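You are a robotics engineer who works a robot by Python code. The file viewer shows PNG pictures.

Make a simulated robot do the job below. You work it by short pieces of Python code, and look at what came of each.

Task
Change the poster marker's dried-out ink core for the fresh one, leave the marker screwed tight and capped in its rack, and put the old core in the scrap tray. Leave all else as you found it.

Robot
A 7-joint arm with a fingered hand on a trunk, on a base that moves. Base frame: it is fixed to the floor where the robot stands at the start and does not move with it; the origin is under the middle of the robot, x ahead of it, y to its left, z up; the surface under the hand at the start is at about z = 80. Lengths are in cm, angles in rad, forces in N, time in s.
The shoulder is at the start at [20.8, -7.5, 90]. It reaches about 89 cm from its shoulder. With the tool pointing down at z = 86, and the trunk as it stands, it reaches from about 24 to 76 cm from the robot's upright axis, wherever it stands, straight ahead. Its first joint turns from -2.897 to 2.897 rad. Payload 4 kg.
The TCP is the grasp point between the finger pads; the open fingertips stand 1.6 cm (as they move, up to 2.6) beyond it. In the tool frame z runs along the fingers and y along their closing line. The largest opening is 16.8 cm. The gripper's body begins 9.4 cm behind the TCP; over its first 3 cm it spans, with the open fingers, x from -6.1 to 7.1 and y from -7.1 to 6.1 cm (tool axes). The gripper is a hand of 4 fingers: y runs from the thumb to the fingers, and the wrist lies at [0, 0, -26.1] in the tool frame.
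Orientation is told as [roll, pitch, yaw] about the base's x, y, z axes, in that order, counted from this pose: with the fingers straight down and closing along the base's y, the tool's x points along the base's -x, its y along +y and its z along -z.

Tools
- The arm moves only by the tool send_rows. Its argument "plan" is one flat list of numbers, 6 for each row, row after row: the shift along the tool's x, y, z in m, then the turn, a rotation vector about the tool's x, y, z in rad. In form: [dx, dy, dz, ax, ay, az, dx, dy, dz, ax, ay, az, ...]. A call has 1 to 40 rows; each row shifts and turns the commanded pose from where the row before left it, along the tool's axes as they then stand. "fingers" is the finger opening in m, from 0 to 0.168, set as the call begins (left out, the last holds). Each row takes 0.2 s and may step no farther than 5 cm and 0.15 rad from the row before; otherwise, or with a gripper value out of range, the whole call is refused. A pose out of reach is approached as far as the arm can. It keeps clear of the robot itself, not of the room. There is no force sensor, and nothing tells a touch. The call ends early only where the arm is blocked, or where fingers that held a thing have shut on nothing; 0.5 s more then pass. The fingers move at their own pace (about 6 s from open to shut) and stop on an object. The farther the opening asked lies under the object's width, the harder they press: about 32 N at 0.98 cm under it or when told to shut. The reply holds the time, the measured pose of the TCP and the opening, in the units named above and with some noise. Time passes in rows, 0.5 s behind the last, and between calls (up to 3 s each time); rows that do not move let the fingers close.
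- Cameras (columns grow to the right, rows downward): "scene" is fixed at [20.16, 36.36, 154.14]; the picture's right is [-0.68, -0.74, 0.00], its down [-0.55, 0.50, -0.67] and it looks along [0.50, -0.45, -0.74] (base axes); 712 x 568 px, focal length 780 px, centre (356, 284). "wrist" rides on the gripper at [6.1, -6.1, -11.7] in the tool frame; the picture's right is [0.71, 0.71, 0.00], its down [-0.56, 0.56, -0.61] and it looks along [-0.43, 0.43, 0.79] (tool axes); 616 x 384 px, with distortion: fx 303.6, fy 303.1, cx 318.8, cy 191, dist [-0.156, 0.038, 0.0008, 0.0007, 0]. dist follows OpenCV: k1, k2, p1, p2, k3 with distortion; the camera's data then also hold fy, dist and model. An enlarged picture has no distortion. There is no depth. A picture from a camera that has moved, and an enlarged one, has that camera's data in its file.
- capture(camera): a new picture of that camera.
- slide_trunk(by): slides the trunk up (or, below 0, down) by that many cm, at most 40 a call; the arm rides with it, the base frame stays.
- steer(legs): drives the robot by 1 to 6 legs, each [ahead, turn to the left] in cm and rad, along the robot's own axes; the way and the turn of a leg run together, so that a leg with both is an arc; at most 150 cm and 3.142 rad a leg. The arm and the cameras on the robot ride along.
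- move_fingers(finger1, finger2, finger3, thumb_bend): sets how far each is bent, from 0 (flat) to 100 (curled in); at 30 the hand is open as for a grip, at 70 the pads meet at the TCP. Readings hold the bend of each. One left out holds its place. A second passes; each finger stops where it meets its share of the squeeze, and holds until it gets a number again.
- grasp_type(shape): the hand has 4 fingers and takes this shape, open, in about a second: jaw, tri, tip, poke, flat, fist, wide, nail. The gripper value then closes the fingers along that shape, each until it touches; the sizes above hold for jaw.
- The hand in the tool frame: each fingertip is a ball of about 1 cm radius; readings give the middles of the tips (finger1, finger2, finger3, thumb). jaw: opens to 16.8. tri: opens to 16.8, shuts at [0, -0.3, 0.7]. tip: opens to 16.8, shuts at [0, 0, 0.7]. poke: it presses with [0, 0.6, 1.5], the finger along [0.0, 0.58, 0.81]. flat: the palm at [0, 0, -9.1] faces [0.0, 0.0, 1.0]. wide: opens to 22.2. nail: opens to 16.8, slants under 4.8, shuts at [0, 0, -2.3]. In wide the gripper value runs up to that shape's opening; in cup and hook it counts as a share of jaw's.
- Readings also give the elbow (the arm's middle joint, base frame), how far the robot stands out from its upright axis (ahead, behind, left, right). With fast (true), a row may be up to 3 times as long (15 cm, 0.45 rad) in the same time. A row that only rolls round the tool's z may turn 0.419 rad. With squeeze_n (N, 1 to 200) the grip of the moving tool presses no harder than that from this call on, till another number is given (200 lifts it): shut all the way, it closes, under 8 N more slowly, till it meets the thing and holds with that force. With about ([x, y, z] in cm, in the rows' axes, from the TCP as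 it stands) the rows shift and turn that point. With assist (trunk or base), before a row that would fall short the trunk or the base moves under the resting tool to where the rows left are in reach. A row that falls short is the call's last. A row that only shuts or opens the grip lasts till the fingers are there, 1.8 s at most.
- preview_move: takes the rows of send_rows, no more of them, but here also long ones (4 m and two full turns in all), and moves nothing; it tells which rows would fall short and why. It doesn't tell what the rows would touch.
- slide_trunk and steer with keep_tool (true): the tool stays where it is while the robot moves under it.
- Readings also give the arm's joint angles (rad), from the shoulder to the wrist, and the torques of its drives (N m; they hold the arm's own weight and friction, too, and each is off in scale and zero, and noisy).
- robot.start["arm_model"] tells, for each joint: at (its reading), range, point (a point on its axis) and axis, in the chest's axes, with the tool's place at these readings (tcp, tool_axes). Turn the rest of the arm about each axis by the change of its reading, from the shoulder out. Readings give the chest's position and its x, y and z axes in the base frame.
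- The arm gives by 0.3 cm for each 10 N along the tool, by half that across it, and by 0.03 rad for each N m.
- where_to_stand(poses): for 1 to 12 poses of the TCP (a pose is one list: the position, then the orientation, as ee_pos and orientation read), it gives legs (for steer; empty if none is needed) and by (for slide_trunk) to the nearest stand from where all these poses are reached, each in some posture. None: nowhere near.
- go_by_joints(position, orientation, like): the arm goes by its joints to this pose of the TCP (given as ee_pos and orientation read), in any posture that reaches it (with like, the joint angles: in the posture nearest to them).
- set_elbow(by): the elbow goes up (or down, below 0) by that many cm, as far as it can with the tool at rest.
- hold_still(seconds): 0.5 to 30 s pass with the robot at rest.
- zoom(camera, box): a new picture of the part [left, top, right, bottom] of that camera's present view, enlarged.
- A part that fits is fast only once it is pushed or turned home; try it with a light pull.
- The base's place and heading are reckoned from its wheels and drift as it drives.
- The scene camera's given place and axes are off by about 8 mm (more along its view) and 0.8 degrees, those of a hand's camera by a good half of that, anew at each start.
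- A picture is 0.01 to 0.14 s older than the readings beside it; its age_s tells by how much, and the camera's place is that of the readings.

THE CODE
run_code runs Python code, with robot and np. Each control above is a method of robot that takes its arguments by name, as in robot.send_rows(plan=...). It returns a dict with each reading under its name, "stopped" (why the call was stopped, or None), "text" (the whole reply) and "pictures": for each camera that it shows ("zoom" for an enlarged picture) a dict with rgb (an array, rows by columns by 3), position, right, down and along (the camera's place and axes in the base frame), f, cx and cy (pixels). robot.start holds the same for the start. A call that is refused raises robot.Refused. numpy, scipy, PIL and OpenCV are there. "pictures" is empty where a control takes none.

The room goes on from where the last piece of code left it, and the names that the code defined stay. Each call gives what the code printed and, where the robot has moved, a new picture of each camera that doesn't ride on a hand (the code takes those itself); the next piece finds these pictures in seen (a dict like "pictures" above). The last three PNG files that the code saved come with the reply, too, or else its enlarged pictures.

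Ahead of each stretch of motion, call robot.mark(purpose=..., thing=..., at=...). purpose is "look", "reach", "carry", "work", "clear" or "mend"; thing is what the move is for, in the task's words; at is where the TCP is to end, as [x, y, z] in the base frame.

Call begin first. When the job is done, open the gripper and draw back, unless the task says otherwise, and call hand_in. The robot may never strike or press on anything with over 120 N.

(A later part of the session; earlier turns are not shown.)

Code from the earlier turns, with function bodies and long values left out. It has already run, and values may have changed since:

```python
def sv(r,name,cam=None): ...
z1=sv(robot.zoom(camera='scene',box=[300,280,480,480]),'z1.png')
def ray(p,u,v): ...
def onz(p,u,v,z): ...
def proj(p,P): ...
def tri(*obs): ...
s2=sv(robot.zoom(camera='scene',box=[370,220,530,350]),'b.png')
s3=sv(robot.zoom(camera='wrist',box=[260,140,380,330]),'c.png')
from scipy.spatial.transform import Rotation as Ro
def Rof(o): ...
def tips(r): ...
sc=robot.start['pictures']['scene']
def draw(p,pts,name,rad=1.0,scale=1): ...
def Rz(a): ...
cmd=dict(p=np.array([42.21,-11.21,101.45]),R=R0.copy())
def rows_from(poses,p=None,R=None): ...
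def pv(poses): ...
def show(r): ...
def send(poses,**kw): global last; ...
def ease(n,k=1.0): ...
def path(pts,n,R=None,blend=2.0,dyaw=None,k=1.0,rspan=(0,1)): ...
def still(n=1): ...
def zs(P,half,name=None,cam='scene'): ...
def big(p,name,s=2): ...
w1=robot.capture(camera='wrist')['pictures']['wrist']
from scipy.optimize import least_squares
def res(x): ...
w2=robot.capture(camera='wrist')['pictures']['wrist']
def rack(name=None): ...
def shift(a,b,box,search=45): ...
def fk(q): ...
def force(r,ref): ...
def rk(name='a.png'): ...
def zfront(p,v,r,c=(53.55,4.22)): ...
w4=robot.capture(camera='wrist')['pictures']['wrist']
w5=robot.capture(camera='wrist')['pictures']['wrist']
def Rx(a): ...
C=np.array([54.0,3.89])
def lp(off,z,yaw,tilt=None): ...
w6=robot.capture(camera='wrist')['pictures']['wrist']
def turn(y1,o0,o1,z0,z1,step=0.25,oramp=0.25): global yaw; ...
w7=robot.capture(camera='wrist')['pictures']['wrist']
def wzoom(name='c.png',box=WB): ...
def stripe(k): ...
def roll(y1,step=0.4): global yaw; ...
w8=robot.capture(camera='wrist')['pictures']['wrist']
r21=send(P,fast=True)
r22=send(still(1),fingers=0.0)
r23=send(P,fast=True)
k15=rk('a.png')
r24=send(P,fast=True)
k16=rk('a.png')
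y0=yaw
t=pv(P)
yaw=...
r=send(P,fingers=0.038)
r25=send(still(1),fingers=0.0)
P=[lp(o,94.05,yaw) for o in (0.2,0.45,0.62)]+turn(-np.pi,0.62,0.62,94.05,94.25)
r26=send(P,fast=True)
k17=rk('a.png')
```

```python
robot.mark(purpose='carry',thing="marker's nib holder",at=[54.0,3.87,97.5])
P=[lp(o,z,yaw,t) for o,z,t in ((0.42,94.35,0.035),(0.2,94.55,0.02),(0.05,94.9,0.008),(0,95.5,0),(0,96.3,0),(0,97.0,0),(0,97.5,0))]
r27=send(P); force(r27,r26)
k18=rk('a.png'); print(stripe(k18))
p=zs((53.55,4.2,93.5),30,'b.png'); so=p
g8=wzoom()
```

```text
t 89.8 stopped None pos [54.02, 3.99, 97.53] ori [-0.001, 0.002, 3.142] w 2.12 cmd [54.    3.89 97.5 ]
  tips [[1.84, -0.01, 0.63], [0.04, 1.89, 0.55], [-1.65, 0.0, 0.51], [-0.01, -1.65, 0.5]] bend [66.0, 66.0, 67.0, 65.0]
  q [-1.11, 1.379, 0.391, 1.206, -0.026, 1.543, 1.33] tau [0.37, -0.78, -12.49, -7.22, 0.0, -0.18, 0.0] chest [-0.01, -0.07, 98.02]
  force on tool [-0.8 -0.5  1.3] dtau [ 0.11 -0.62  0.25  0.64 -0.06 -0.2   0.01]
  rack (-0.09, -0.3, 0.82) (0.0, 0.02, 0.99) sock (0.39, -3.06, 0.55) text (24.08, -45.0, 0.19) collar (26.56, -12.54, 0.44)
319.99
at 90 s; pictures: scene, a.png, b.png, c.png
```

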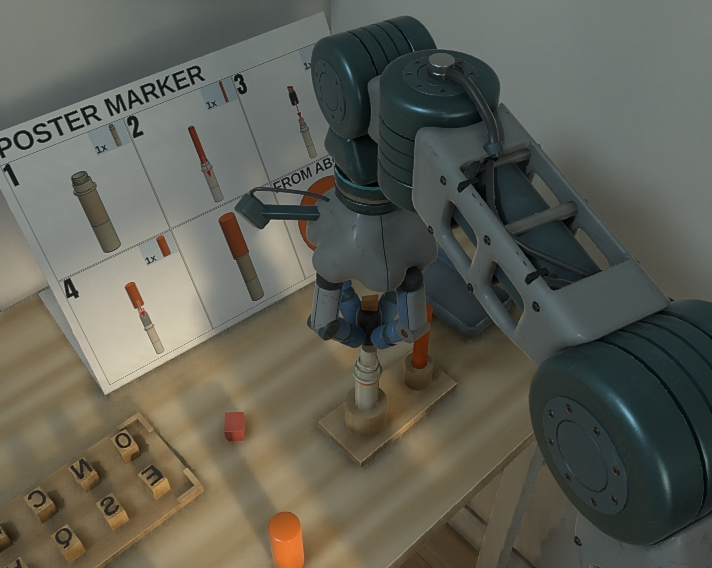

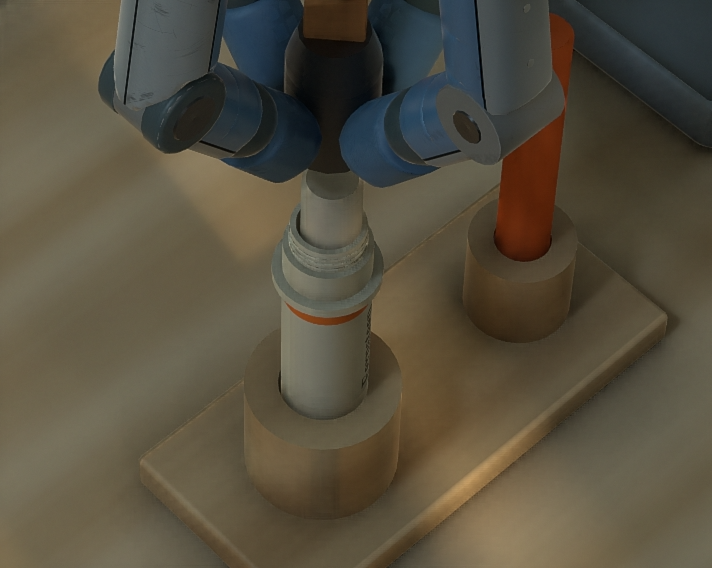

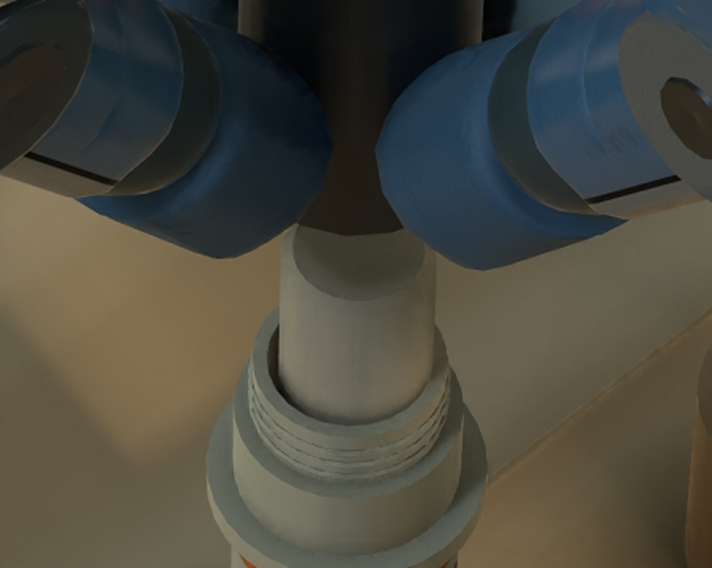

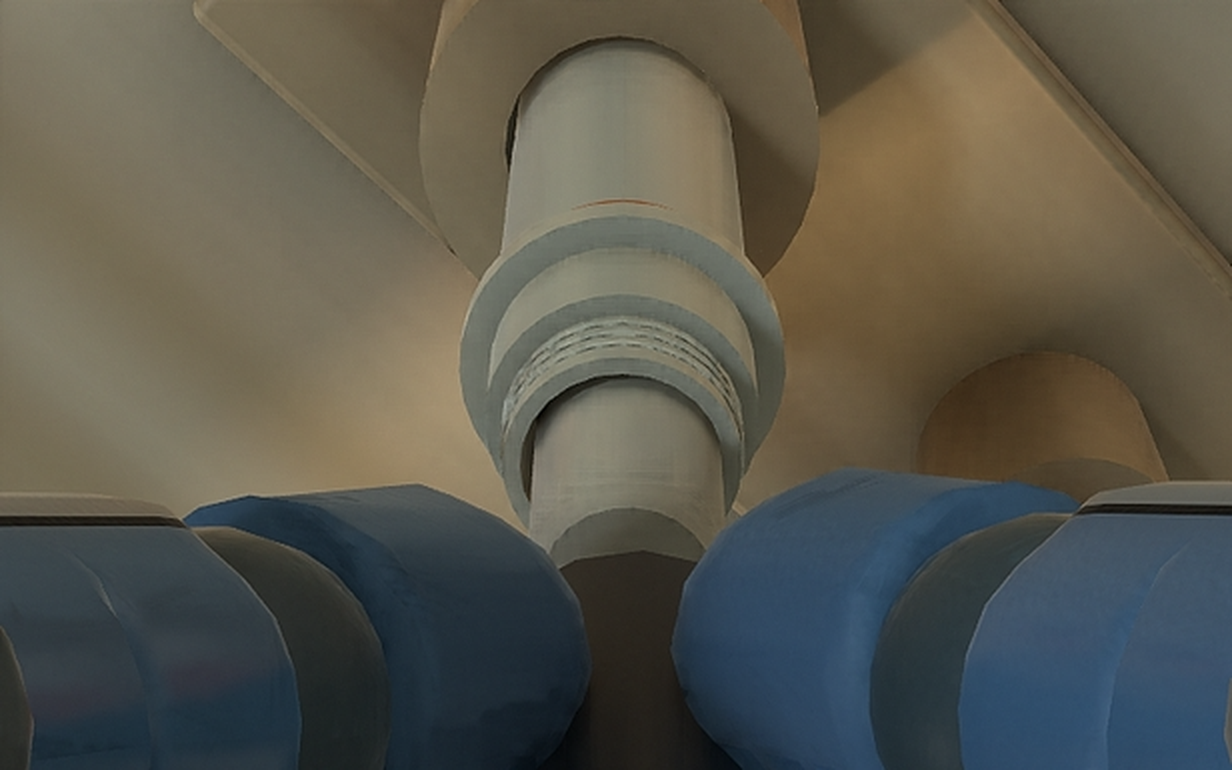

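```python
NIB=np.array([55.5,14.8])
robot.mark(purpose='carry',thing="marker's nib holder",at=[NIB[0],NIB[1],82.2])
r28=send(path([(NIB[0],NIB[1]+0.5,98.2),(NIB[0],NIB[1],82.6)],14,blend=5))
for z in (82.15,82.0,81.85):
    r29=send(path([(NIB[0],NIB[1],z)],2)); F=force(r29,r28)
    if F[2]>1.5: break
p=zs((55.1,15.1,83),50,'a.png')
g=wzoom()
```

```text
t 93.1 stopped None pos [55.43, 14.9, 82.73] ori [-0.001, 0.002, 3.142] w 2.11 cmd [55.5 14.8 82.6]
  tips [[1.84, -0.01, 0.63], [0.01, 1.8, 0.54], [-1.65, 0.0, 0.51], [-0.01, -1.65, 0.5]] bend [66.0, 66.0, 67.0, 65.0]
  q [-1.227, 1.246, 0.546, 1.492, -0.002, 1.101, 1.555] tau [-0.14, -0.37, -14.32, -7.11, 0.03, -0.06, -0.05] chest [-0.01, -0.07, 98.01]
t 94.0 stopped None pos [55.56, 14.93, 82.19] ori [-0.001, 0.0, 3.142] w 2.08 cmd [55.5  14.8  82.15]
  tips [[1.84, -0.01, 0.63], [0.01, 1.8, 0.54], [-1.65, 0.0, 0.51], [-0.01, -1.65, 0.5]] bend [66.0, 66.0, 67.0, 65.0]
  q [-1.229, 1.244, 0.555, 1.496, -0.002, 1.091, 1.557] tau [0.56, -0.79, -13.97, -7.43, 0.01, -0.11, -0.02] chest [-0.01, -0.07, 98.01]
  force on tool [-0.5  0.2  0.5] dtau [ 0.7  -0.42  0.35 -0.32 -0.02 -0.05  0.03]
t 94.9 stopped None pos [55.51, 15.0, 82.11] ori [-0.001, 0.002, 3.142] w 2.08 cmd [55.5 14.8 82. ]
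  tips [[1.84, -0.01, 0.63], [0.07, 1.79, 0.51], [-1.65, 0.0, 0.51], [-0.01, -1.65, 0.5]] bend [66.0, 66.0, 67.0, 65.0]
  q [-1.229, 1.246, 0.557, 1.499, 0.0, 1.086, 1.555] tau [0.13, -0.63, -13.46, -6.83, 0.07, -0.21, -0.06] chest [-0.02, -0.07, 98.01]
  force on tool [-0.6  0.   2.1] dtau [ 0.27 -0.26  0.86  0.28  0.04 -0.15 -0.01]
at 95 s; pictures: scene, a.png, c.png
```

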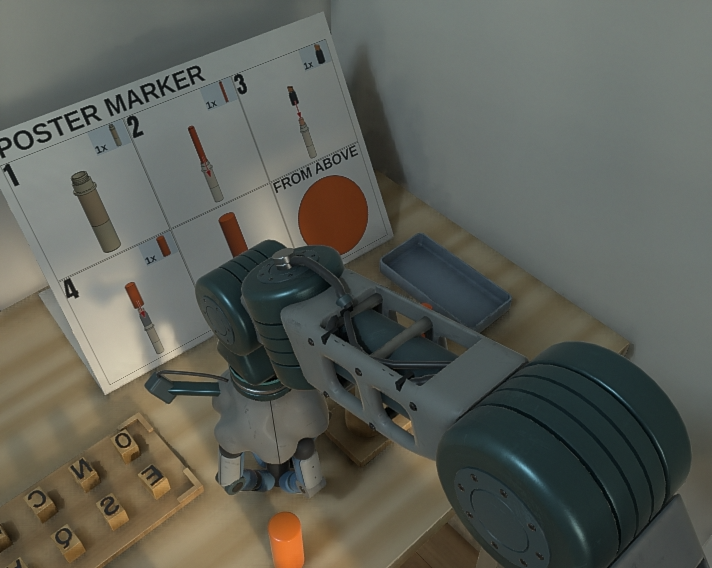

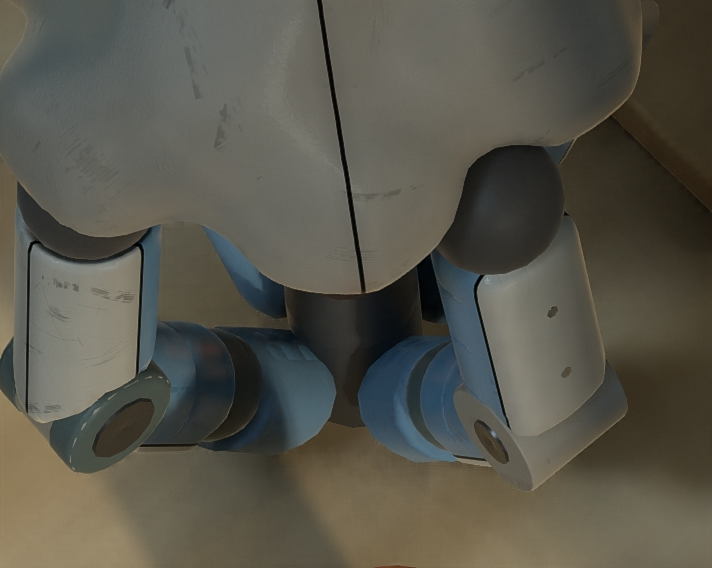

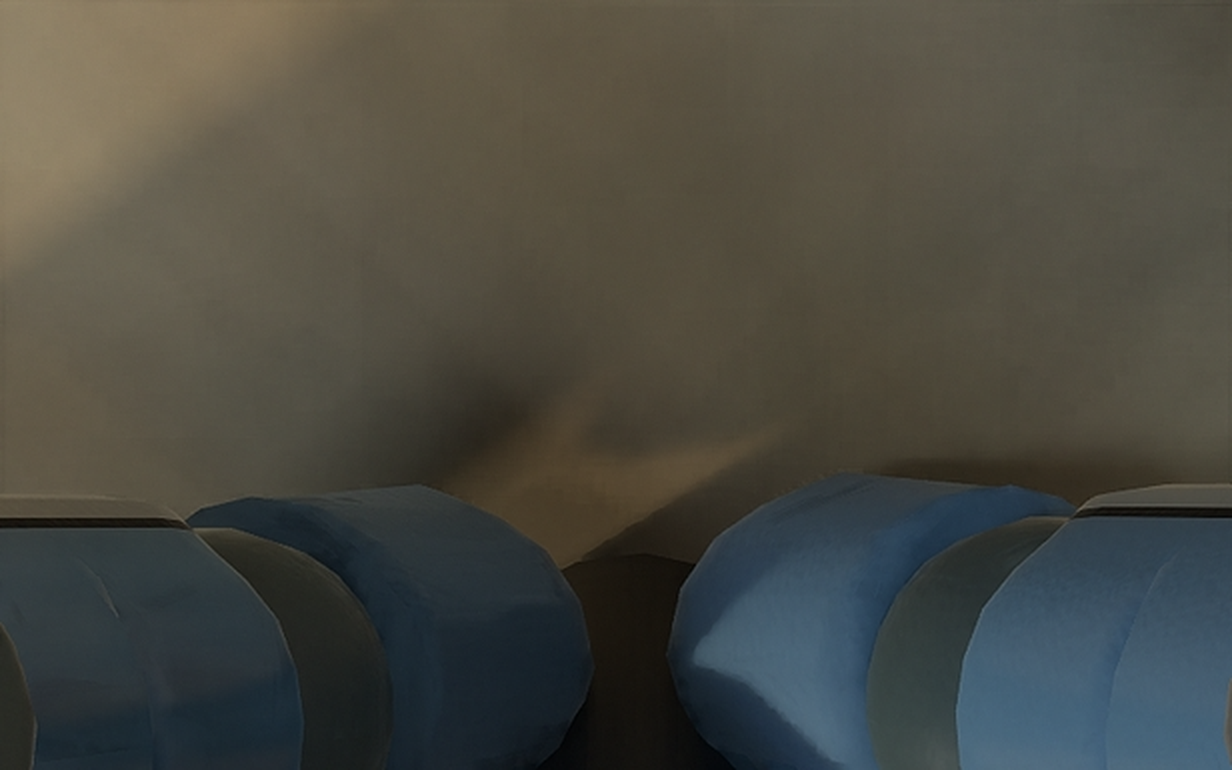

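```python
robot.mark(purpose='clear',thing="marker's nib holder",at=[NIB[0],NIB[1],89])
r30=send([(np.array([NIB[0],NIB[1],82.05]),cmd['R'])]*3,fingers=0.038)
wnib=robot.capture(camera='wrist')['pictures']['wrist']; big(wnib,'a.png')
OC=np.array([53.93,3.80])
robot.mark(purpose='reach',thing="old core",at=[OC[0],OC[1],93.6])
y1=np.radians(-235)
r31=send(path([(NIB[0],NIB[1],97.8),(OC[0],OC[1],97.8),(OC[0],OC[1],96.2)],15,dyaw=y1-yaw,blend=[4,1.5],rspan=(0.3,1))); yaw=y1
p=zs((53.55,4.2,95),40,'b.png')
w9=robot.capture(camera='wrist')['pictures']['wrist']; big(w9,'c.png')
print('old core top',zfront(so,301,0.8),'neck top',zfront(so,436,1.02),'seat top',zfront(so,497,1.2))
```

```text
t 96.2 stopped None pos [55.45, 14.97, 82.2] ori [-0.001, 0.002, 3.142] w 3.74 cmd [55.5  14.8  82.05]
  tips [[2.91, -0.07, 0.72], [-0.05, 2.98, 0.81], [-2.84, -0.01, 0.72], [0.07, -2.93, 0.73]] bend [61.0, 61.0, 61.0, 61.0]
  q [-1.229, 1.246, 0.557, 1.499, -0.002, 1.086, 1.557] tau [0.17, -0.47, -14.3, -7.12, 0.07, -0.09, -0.06] chest [-0.01, -0.07, 98.01]
t 99.6 stopped None pos [53.91, 4.0, 96.2] ori [0.002, 0.0, 2.18] w 3.74 cmd [53.93  3.8  96.2 ]
  tips [[2.91, -0.07, 0.72], [-0.05, 2.98, 0.81], [-2.84, -0.01, 0.72], [0.07, -2.93, 0.73]] bend [61.0, 61.0, 61.0, 61.0]
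  q [-1.072, 1.332, 0.361, 1.292, 0.012, 1.491, 2.258] tau [-0.37, -0.08, -12.69, -7.21, 0.18, -0.19, -0.06] chest [0.08, -0.02, 97.87]
old core top 94.29 neck top 92.29 seat top 91.47
at 100 s; pictures: scene, a.png, b.png, c.png
```

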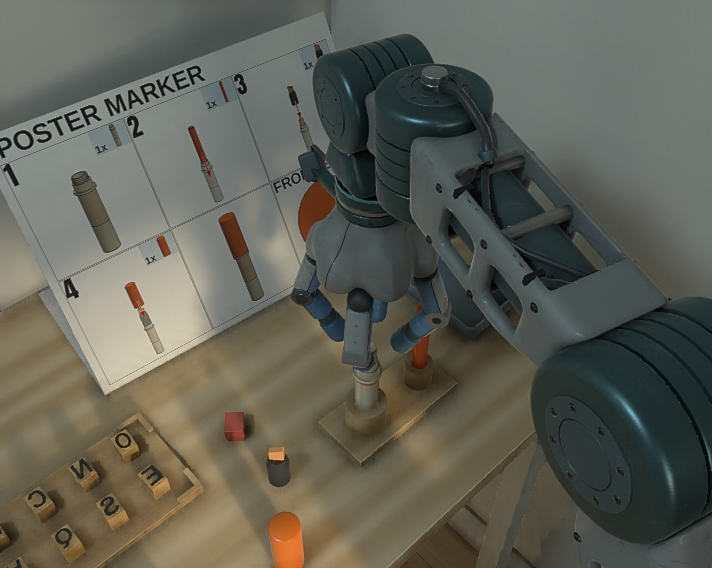

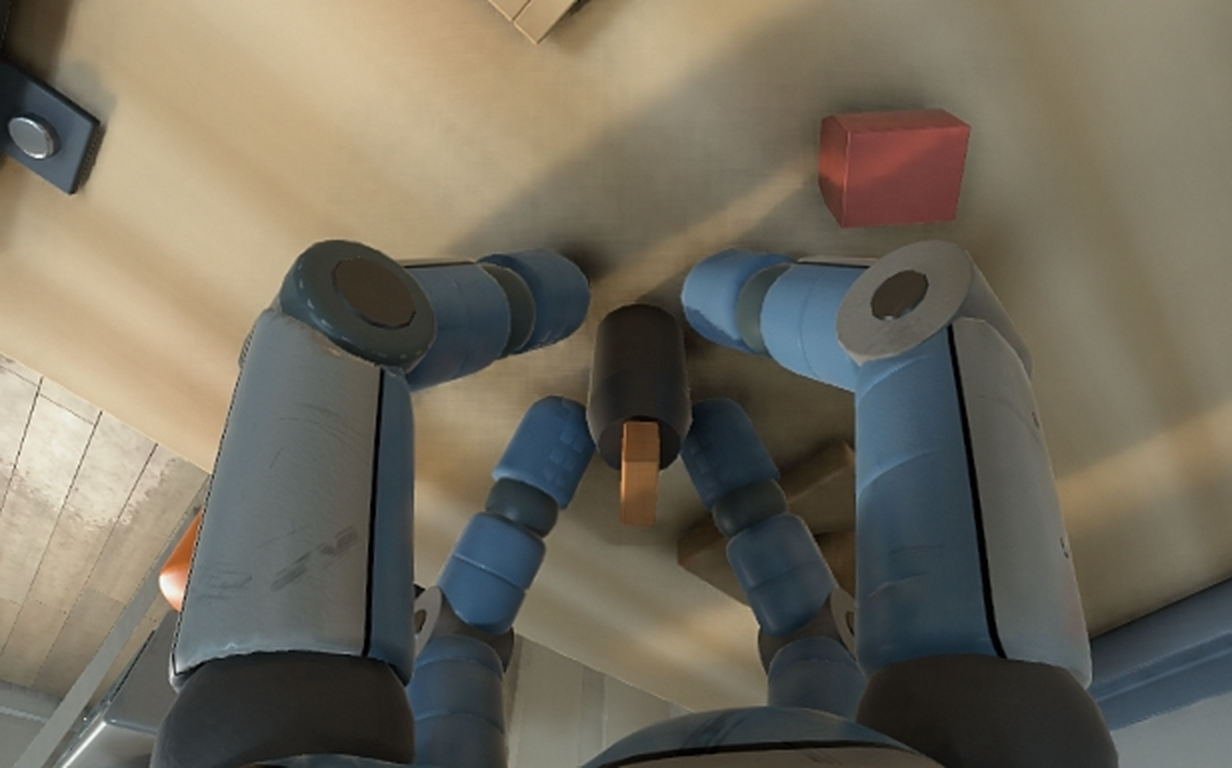

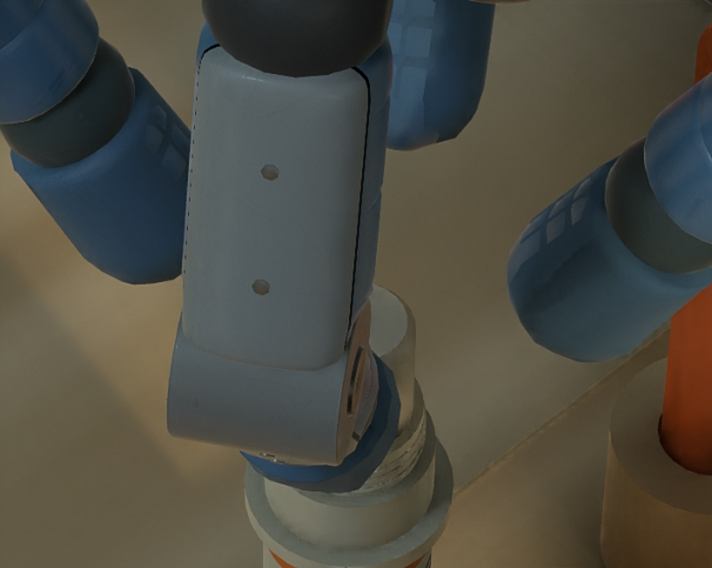

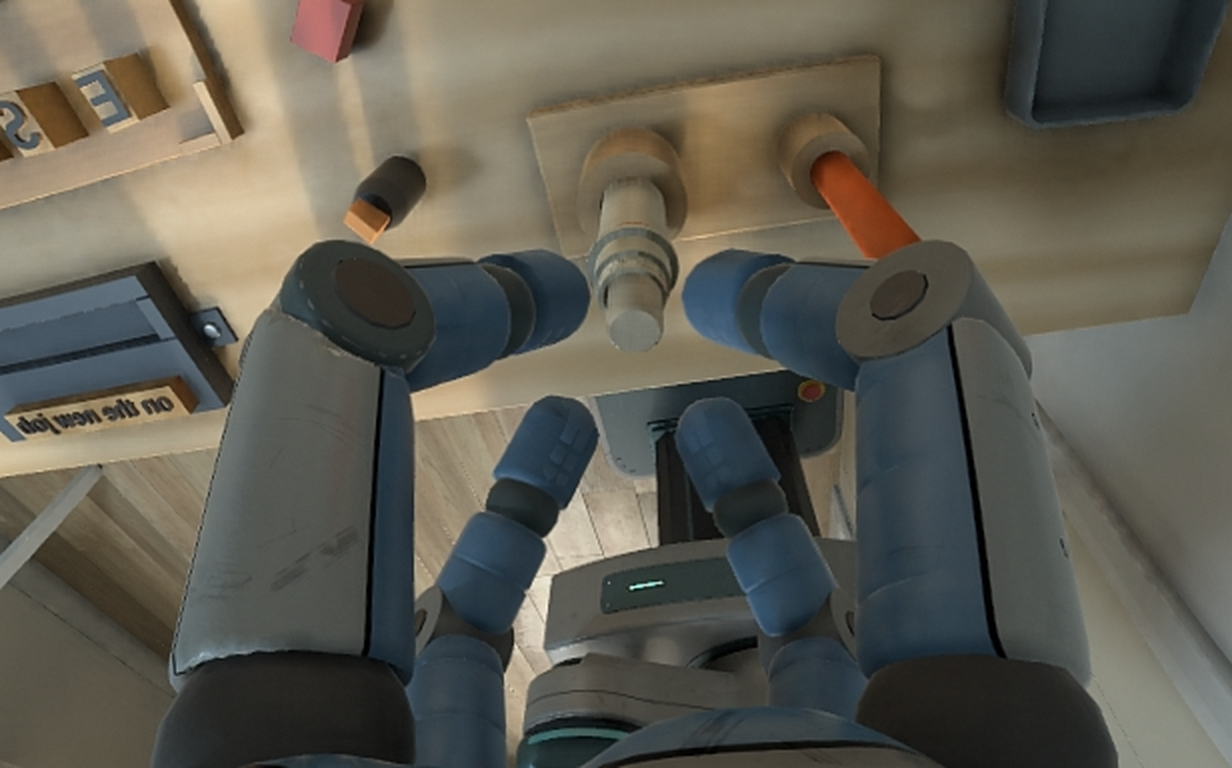

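```python
robot.mark(purpose='reach',thing="old core",at=[OC[0],OC[1],93.85])
r32=send(path([(OC[0],OC[1],93.85)],4),fingers=0.028)
r33=send(still(1),fingers=0.0,squeeze_n=8)
w10=robot.capture(camera='wrist')['pictures']['wrist']; big(w10,'a.png')
if 1.0<r33['gripper_width']<1.9:
    robot.mark(purpose='carry',thing="old core",at=[OC[0],OC[1],106])
    r34=send(path([(OC[0],OC[1],96.3)],4,k=0.6)); force(r34,r31)
k=rk('b.png'); print(stripe(k))
g=wzoom(box=[217,90,417,240])
```

```text
t 100.8 stopped None pos [53.98, 3.85, 93.94] ori [0.002, 0.0, 2.182] w 2.78 cmd [53.93  3.8  93.85]
  tips [[2.29, 0.04, 0.71], [-0.02, 2.3, 0.57], [-2.3, 0.03, 0.68], [0.02, -2.23, 0.68]] bend [63.0, 64.0, 64.0, 63.0]
  q [-1.096, 1.358, 0.377, 1.351, 0.007, 1.415, 2.262] tau [-0.22, -0.44, -12.94, -7.5, 0.17, -0.09, -0.09] chest [0.07, -0.02, 97.87]
t 102.1 stopped None pos [53.97, 3.88, 93.92] ori [0.002, 0.0, 2.182] w 1.08 cmd [53.93  3.8  93.85]
  tips [[1.57, 0.0, 0.79], [-0.03, 1.62, 0.71], [-1.48, -0.09, 0.7], [0.06, -1.41, 0.6]] bend [67.0, 67.0, 67.0, 67.0]
  q [-1.096, 1.358, 0.377, 1.351, 0.007, 1.415, 2.262] tau [-0.03, -0.35, -12.67, -7.5, 0.16, -0.13, -0.06] chest [0.07, -0.02, 97.87]
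t 103.3 stopped None pos [53.97, 3.85, 96.26] ori [0.002, 0.0, 2.182] w 1.08 cmd [53.93  3.8  96.3 ]
  tips [[1.57, 0.0, 0.79], [-0.03, 1.62, 0.71], [-1.48, -0.09, 0.7], [0.06, -1.41, 0.6]] bend [67.0, 67.0, 67.0, 67.0]
  q [-1.061, 1.321, 0.353, 1.302, 0.014, 1.487, 2.258] tau [0.34, -0.59, -12.2, -7.62, -0.01, -0.11, 0.0] chest [0.08, -0.02, 97.87]
  force on tool [-0.   0.1  0.4] dtau [ 0.71 -0.51  0.49 -0.41 -0.19  0.08  0.06]
  rack (0.02, -0.37, 0.79) (0.17, -0.01, 0.91) sock (0.2, -3.35, 0.53) text (21.61, -45.0, 0.22) collar (31.07, -13.41, 0.43)
318.68
at 103 s; pictures: scene, a.png, b.png, c.png
```

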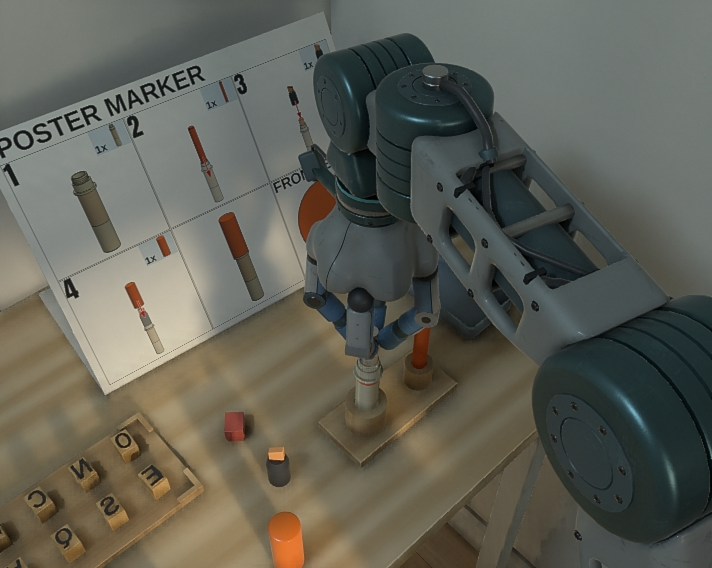

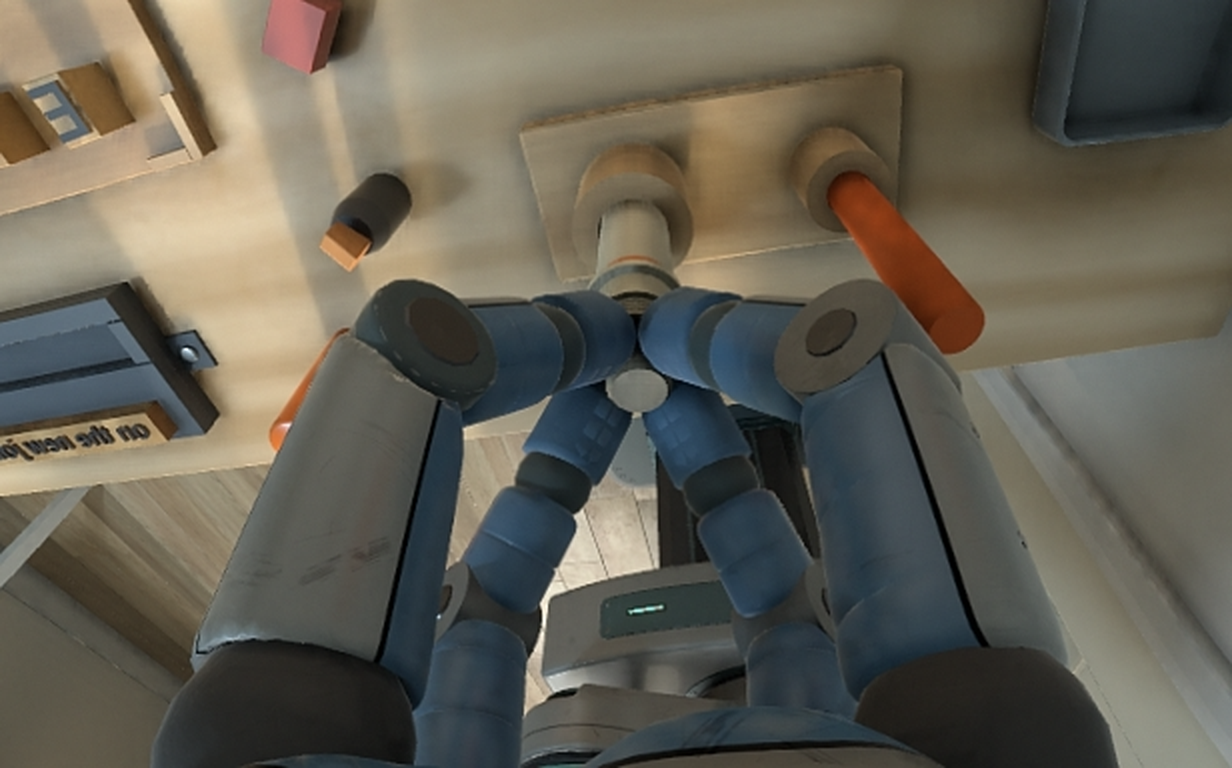

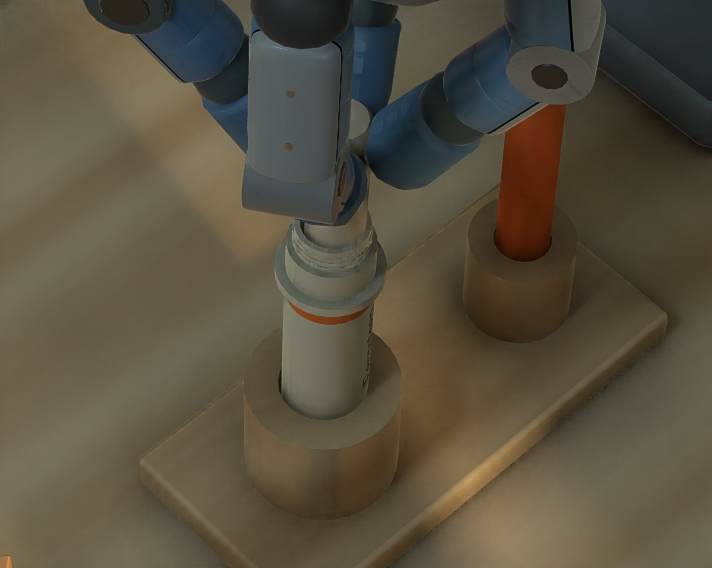

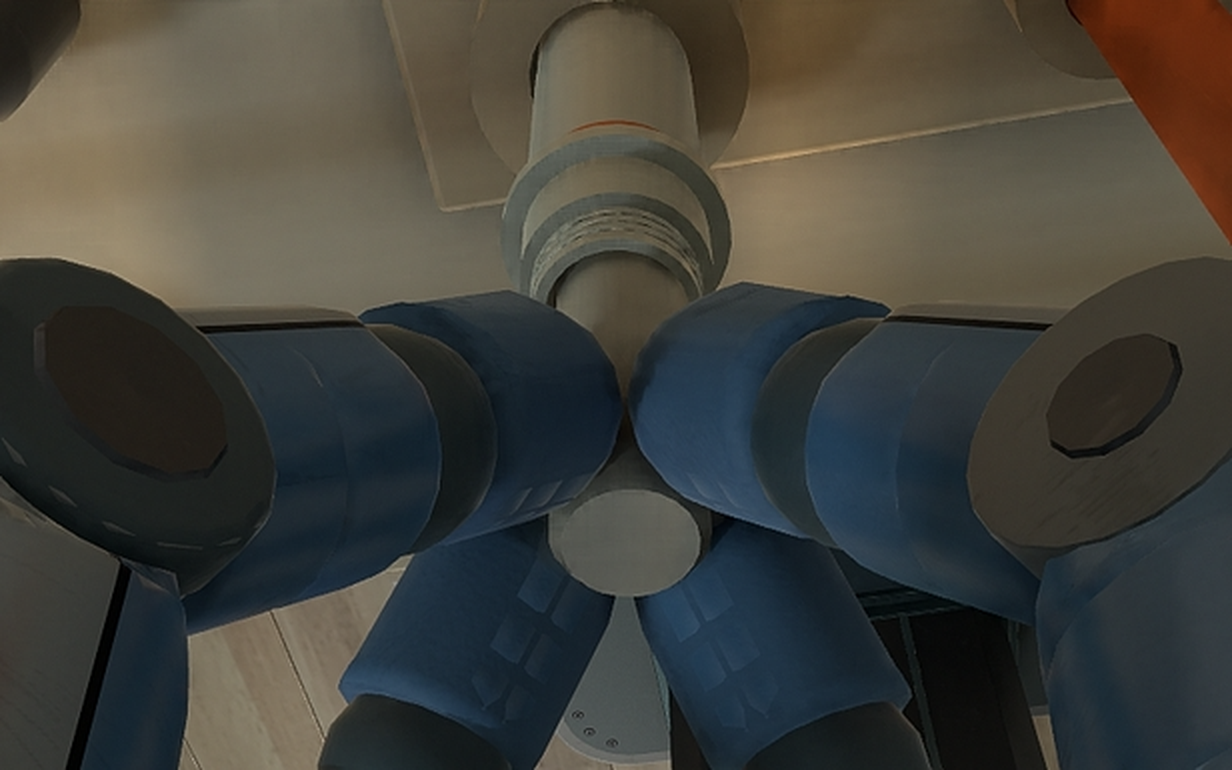

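```python
r35=send(path([(53.98,3.87,98),(53.98,3.87,106.5)],9,k=0.7)); force(r35,r34)
sl=zs((53.55,4.2,97),70,'a.png')
w11=robot.capture(camera='wrist')['pictures']['wrist']; big(w11,'b.png')
sn=zs((53.55,4.2,92.5),25,'c.png')
```

```text
t 105.6 stopped None pos [54.02, 3.98, 106.46] ori [0.002, 0.0, 2.182] w 1.06 cmd [ 53.98   3.87 106.5 ]
  tips [[1.57, 0.0, 0.79], [-0.03, 1.62, 0.71], [-1.48, -0.09, 0.7], [0.0, -1.35, 0.69]] bend [67.0, 67.0, 67.0, 68.0]
  q [-0.579, 0.73, 0.136, 1.241, -0.005, 1.766, 2.386] tau [-0.14, -0.83, -9.11, -7.32, 0.16, -0.03, -0.01] chest [0.07, 0.02, 97.95]
  force on tool [-0.3 -0.8  5.9] dtau [-0.48 -0.24  3.09  0.3   0.17  0.08 -0.01]
at 106 s; pictures: scene, a.png, b.png, c.png
```

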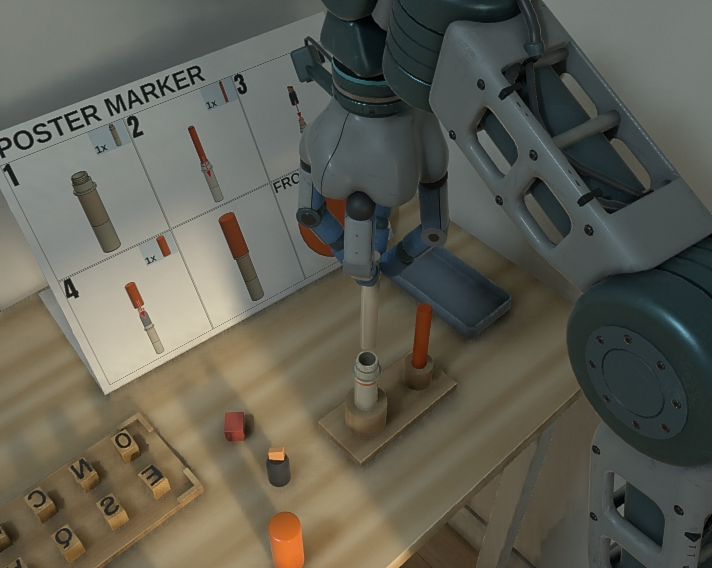

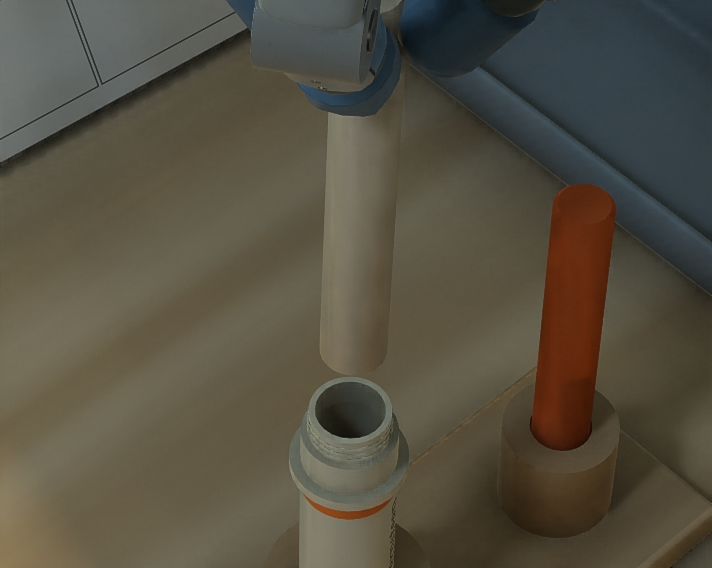

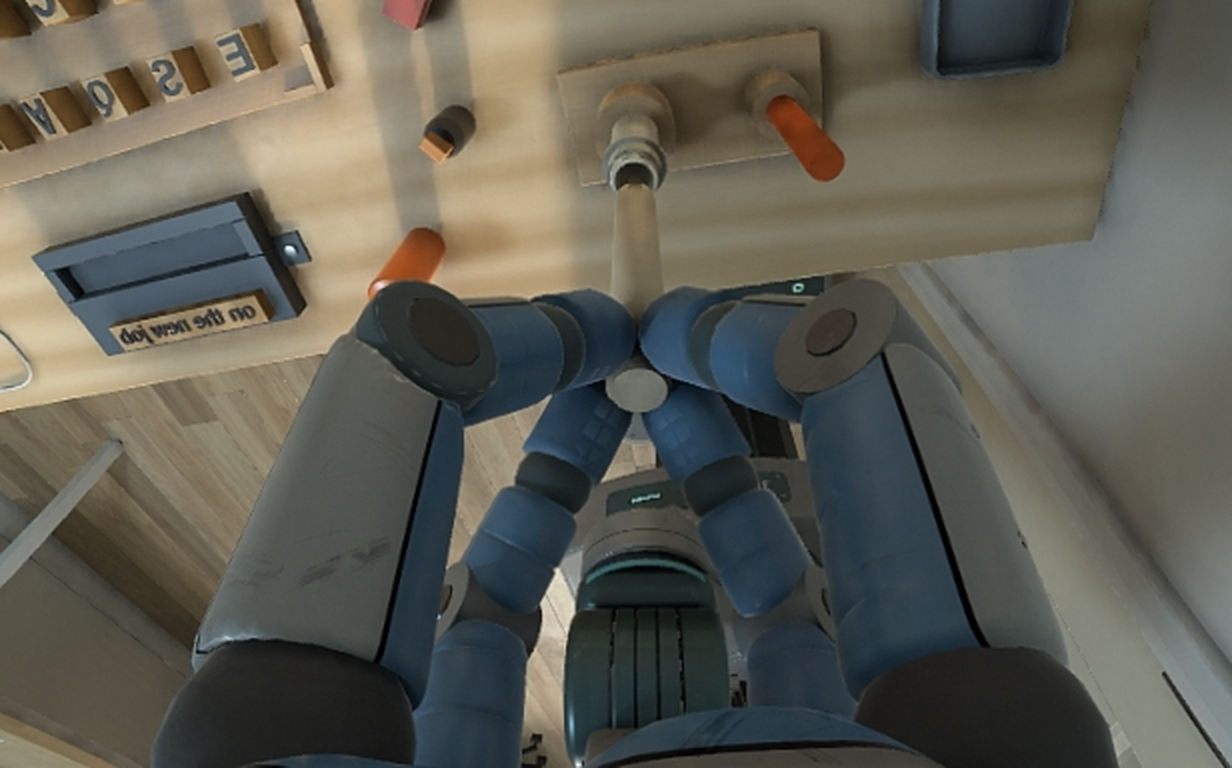

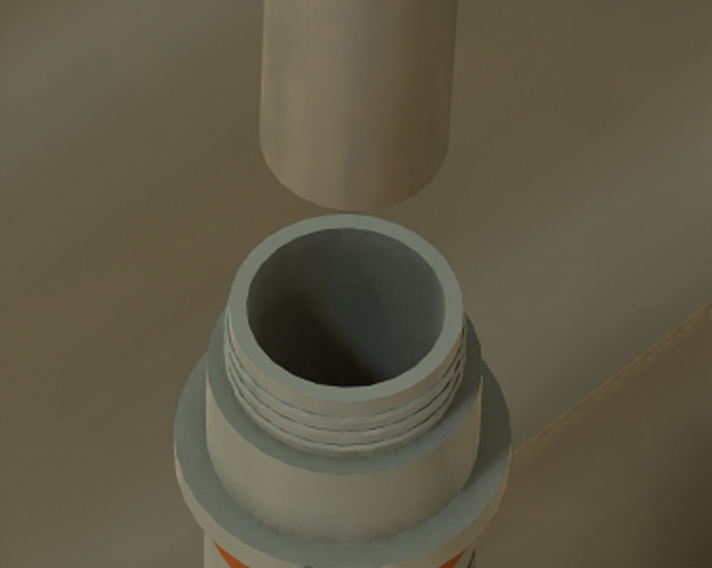

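```python
obs={
 'rkFL':[(z1,273,518),(s3,410.5,141),(w1,367,76.5),(w2,379,95),(w7,381,105.5),(w6,272.5,138.5),(w11,290,92.5),(w8,325.5,32)],
 'rkBL':[(z1,150,406),(w4,267.5,82),(w5,255.5,105),(w6,266,57.5),(w9,263,59.5),(w10,259.5,66.5),(w11,279,37),(w8,383,94.5)],
 'rkBR':[(s3,187,79),(w6,455,61.5),(w9,441.5,29),(w10,451,34.5),(w11,410,15)],
 'rkFR':[(z1,547,293),(s3,257,9)],
 'core':[(z1,455,81),(s3,238,219.5),(w1,219,41.5),(w2,187,67.5),(w4,421.5,46.5),(w5,462,80),(w7,169,67.5)],
 'tab':[(sc,629,345),(w11,547,119.5),(w9,595.5,155.5),(w6,564.5,202.5),(w8,73.5,200)],
}
names=list(obs)
def corr(p,x):
    isS=abs(p['position'][2]-154.14)<0.01; d=x[0:6] if isS else x[6:12]
    B=np.array([p['right'],p['down'],p['along']]).T; q=dict(p); q['position']=p['position']+B@d[:3]; B2=B@Ro.from_rotvec(d[3:]).as_matrix()
    q['right'],q['down'],q['along']=B2.T; return q
def res(x):
    r=list(x[0:3]/0.8)+list(x[3:6]/0.014)+list(x[6:9]/0.4)+list(x[9:12]/0.008)
    for i,n in enumerate(names):
        P=x[12+3*i:15+3*i]
        for p,u,v in obs[n]:
            d=np.linalg.norm(P-p['position']); r+=list((proj(corr(p,x),P)-[u,v])/p['f']*d/0.08)
    r.append((x[12+3*names.index('tab')+2]-80)/0.1)
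    return np.array(r)
x0=np.r_[np.zeros(12),np.concatenate([tri(*obs[n])[0] for n in names])]
s=least_squares(res,x0,loss='soft_l1'); X=s.x; print(X[:6],X[6:12],np.sqrt(np.mean(s.fun**2)))
for i,n in enumerate(names): print(n,X[12+3*i:15+3*i])
cs2=corr(s2,X)
for u,v in [(222,52),(45,172),(445,480),(632,335)]: print('tray',onz(cs2,u,v,82.0))
print('tray foot',onz(cs2,440,521,80),'w11',onz(corr(w11,X),463,40,82),onz(corr(w11,X),531,33,82))
print('neck',tri((corr(sn,X),346,307),(corr(w11,X),317,87.5)))
print('core bottom',zfront(sn,211,0.8))
az=np.radians(-10); hd=np.array([np.cos(az),np.sin(az),0]); axis=np.array([np.sin(az),-np.cos(az),0])
Rv=cmd['R'].copy()
def Rt(deg): return Ro.from_rotvec(axis*np.radians(deg)).as_matrix()@Rv
print(Rt(55)[:,2],Rt(55)@[6.1,-6.1,-11.7])
FE=np.array([67.8,-17.8,80.95]); Pa=FE-12.2*Rt(55)[:,2]; print(Pa)
pv([((56,-8,106),Rt(20)),(Pa+[0,0,8],Rt(50)),(Pa,Rt(55)),(Pa+[-1.6,0.3,-3.2],Rt(55))]);
```

```text
[-0.417  0.16  -0.501  0.007  0.004 -0.01 ] [-0.028 -0.415 -0.231  0.002  0.     0.002] 1.1086510609080962
rkFL [50.485  7.89  81.018]
rkBL [57.328  7.979 80.788]
rkBR [57.426 -7.083 81.207]
rkFR [50.444 -7.223 81.062]
core [53.968 -4.12  93.567]
tab [ 40.951 -27.705  80.007]
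tray [ 70.492 -21.173  82.   ]
tray [ 70.35  -13.538  82.   ]
tray [ 54.427 -13.613  82.   ]
tray [ 54.468 -21.585  82.   ]
tray foot [ 54.472 -13.805  80.   ] w11 [ 53.989 -12.767  82.   ] [ 53.95  -21.099  82.   ]
neck (array([54.13,  4.01, 91.96]), [np.float64(0.15), np.float64(0.15)])
core bottom 94.64
[ 0.807 -0.142 -0.574] [-4.566  0.805 13.777]
[ 57.958 -16.065  87.948]
every row is in reach
fingertips at the last pose, as now bent (base frame): [[57.4, -16.9, 85.3], [56.1, -16.8, 83.5], [56.5, -14.6, 83.5], [57.7, -14.9, 85.2]]
at 106 s; pictures: scene
```

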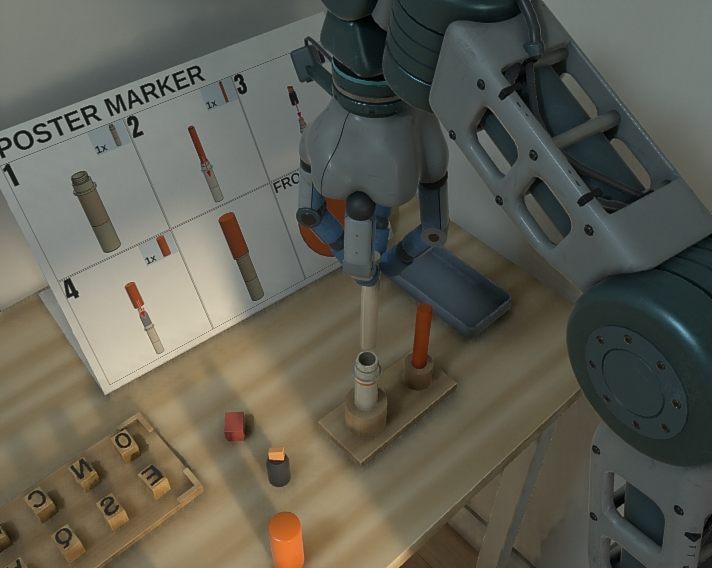

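```python
FE=np.array([68.2,-18.1,80.95]); Pa=FE-12.1*Rt(55)[:,2]
robot.mark(purpose='carry',thing="old core",at=list(map(float,Pa+[-1.6,0.3,-3.2])))
r36=send(path([(57,-14,107),Pa+[0,0,3.0]],20,R=Rt(55),blend=10,rspan=(0.05,0.9))); print(r36['elbow'],r36['stands out'])
p=zs((61,-17,85),75,'a.png')
w12=robot.capture(camera='wrist')['pictures']['wrist']; big(w12,'b.png')
```

```text
t 110.4 stopped None pos [58.42, -16.38, 90.96] ori [-0.788, 0.614, 1.919] w 1.05 cmd [ 58.439 -16.379  90.89 ]
  tips [[1.57, 0.0, 0.79], [-0.03, 1.62, 0.71], [-1.48, -0.09, 0.7], [0.0, -1.35, 0.69]] bend [67.0, 67.0, 67.0, 68.0]
  q [1.047, -1.215, -0.091, 2.487, 0.281, -0.175, 2.609] tau [-0.22, -0.21, -6.67, -7.02, 0.71, -1.48, 0.0] chest [0.09, 0.01, 97.9]
[15.47, -14.13, 124.28] [61.1, 25.5, 26.7, 26.7]
at 110 s; pictures: scene, a.png, b.png
```

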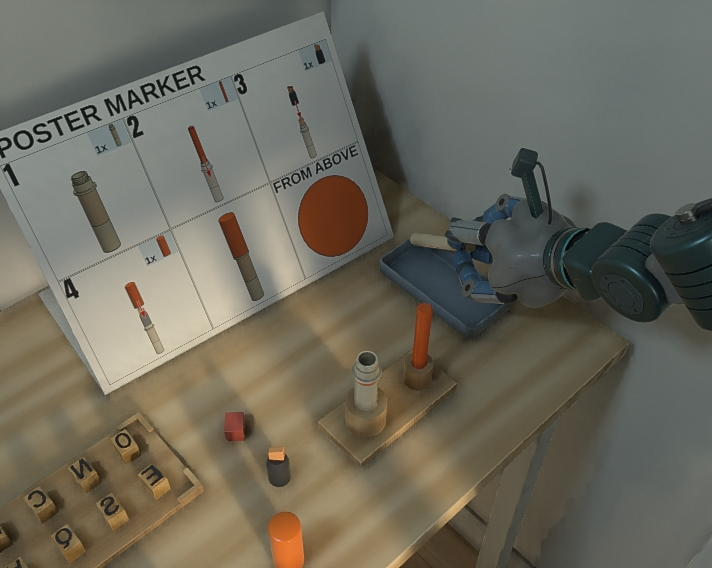

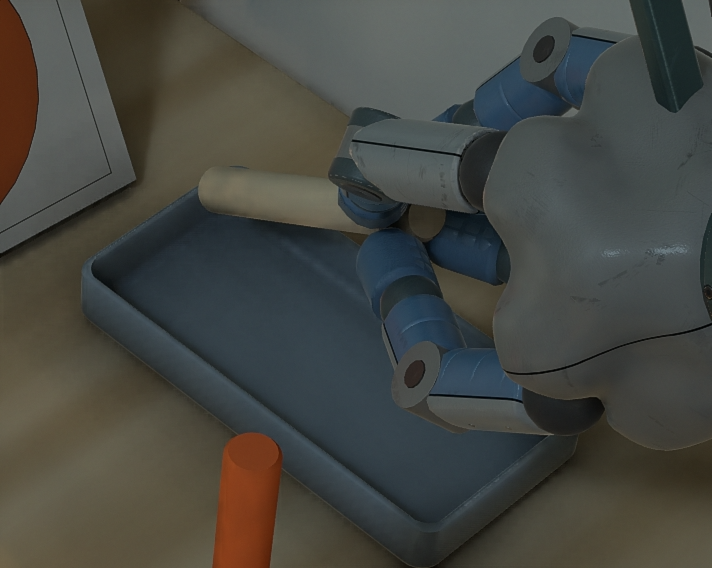

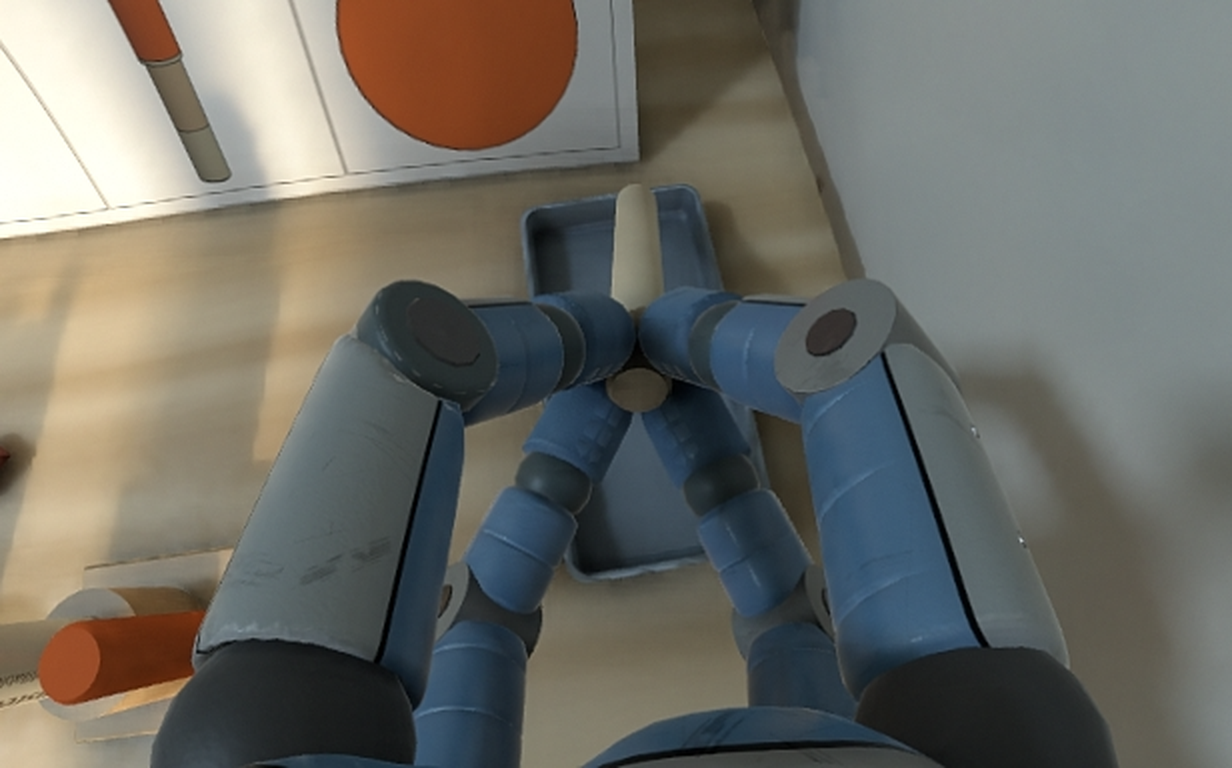

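```python
cw=corr(w12,X); print('far corners',onz(cw,261,105,82),onz(cw,348,92,82),'near',onz(cw,286,291,82))
def tp(core,hand): return (FE-11.45*Rt(core)[:,2]-0.65*Rt(hand)[:,2],Rt(hand))
P=[(Pa+[0,0,d],Rt(55)) for d in (2.6,1.9,1.1,0.4)]+[tp(c,h) for c,h in ((56.5,55.5),(60,56),(63.5,57),(66.5,57.5),(69,58),(70,58))]
print(P[-1][0]); t=pv(P); assert 'every row is in reach' in t['text']
r37=send(P,squeeze_n=5); force(r37,r36); print(r37['elbow'])
p=zs((61,-17,83),75,'a.png')
w13=robot.capture(camera='wrist')['pictures']['wrist']; big(w13,'b.png')
```

```text
far corners [ 69.951 -13.129  82.   ] [ 69.892 -21.059  82.   ] near [ 53.915 -13.06   82.   ]
[ 57.061 -16.136  85.211]
every row is in reach
fingertips at the last pose, as now bent (base frame): [[58.0, -17.3, 85.8], [56.9, -17.2, 83.9], [57.3, -15.0, 84.0], [58.3, -15.3, 85.7]]
t 112.9 stopped None pos [57.18, -16.02, 85.42] ori [-0.846, 0.644, 1.881] w 1.09 cmd [ 57.061 -16.136  85.211]
  tips [[1.47, 0.0, 0.52], [0.05, 1.67, 0.66], [-1.53, 0.01, 0.66], [0.0, -1.35, 0.69]] bend [68.0, 67.0, 67.0, 68.0]
  q [1.354, -1.632, 0.253, 2.419, 0.428, -0.456, 2.805] tau [-0.2, -0.11, -9.33, -4.98, 0.75, -0.98, -0.08] chest [0.11, -0.03, 97.91]
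  force on tool [13.2 -1.8 -7.2] dtau [ 0.02  0.1  -2.66  2.04  0.04  0.5  -0.08]
[19.13, -13.6, 122.34]
at 113 s; pictures: scene, a.png, b.png
```

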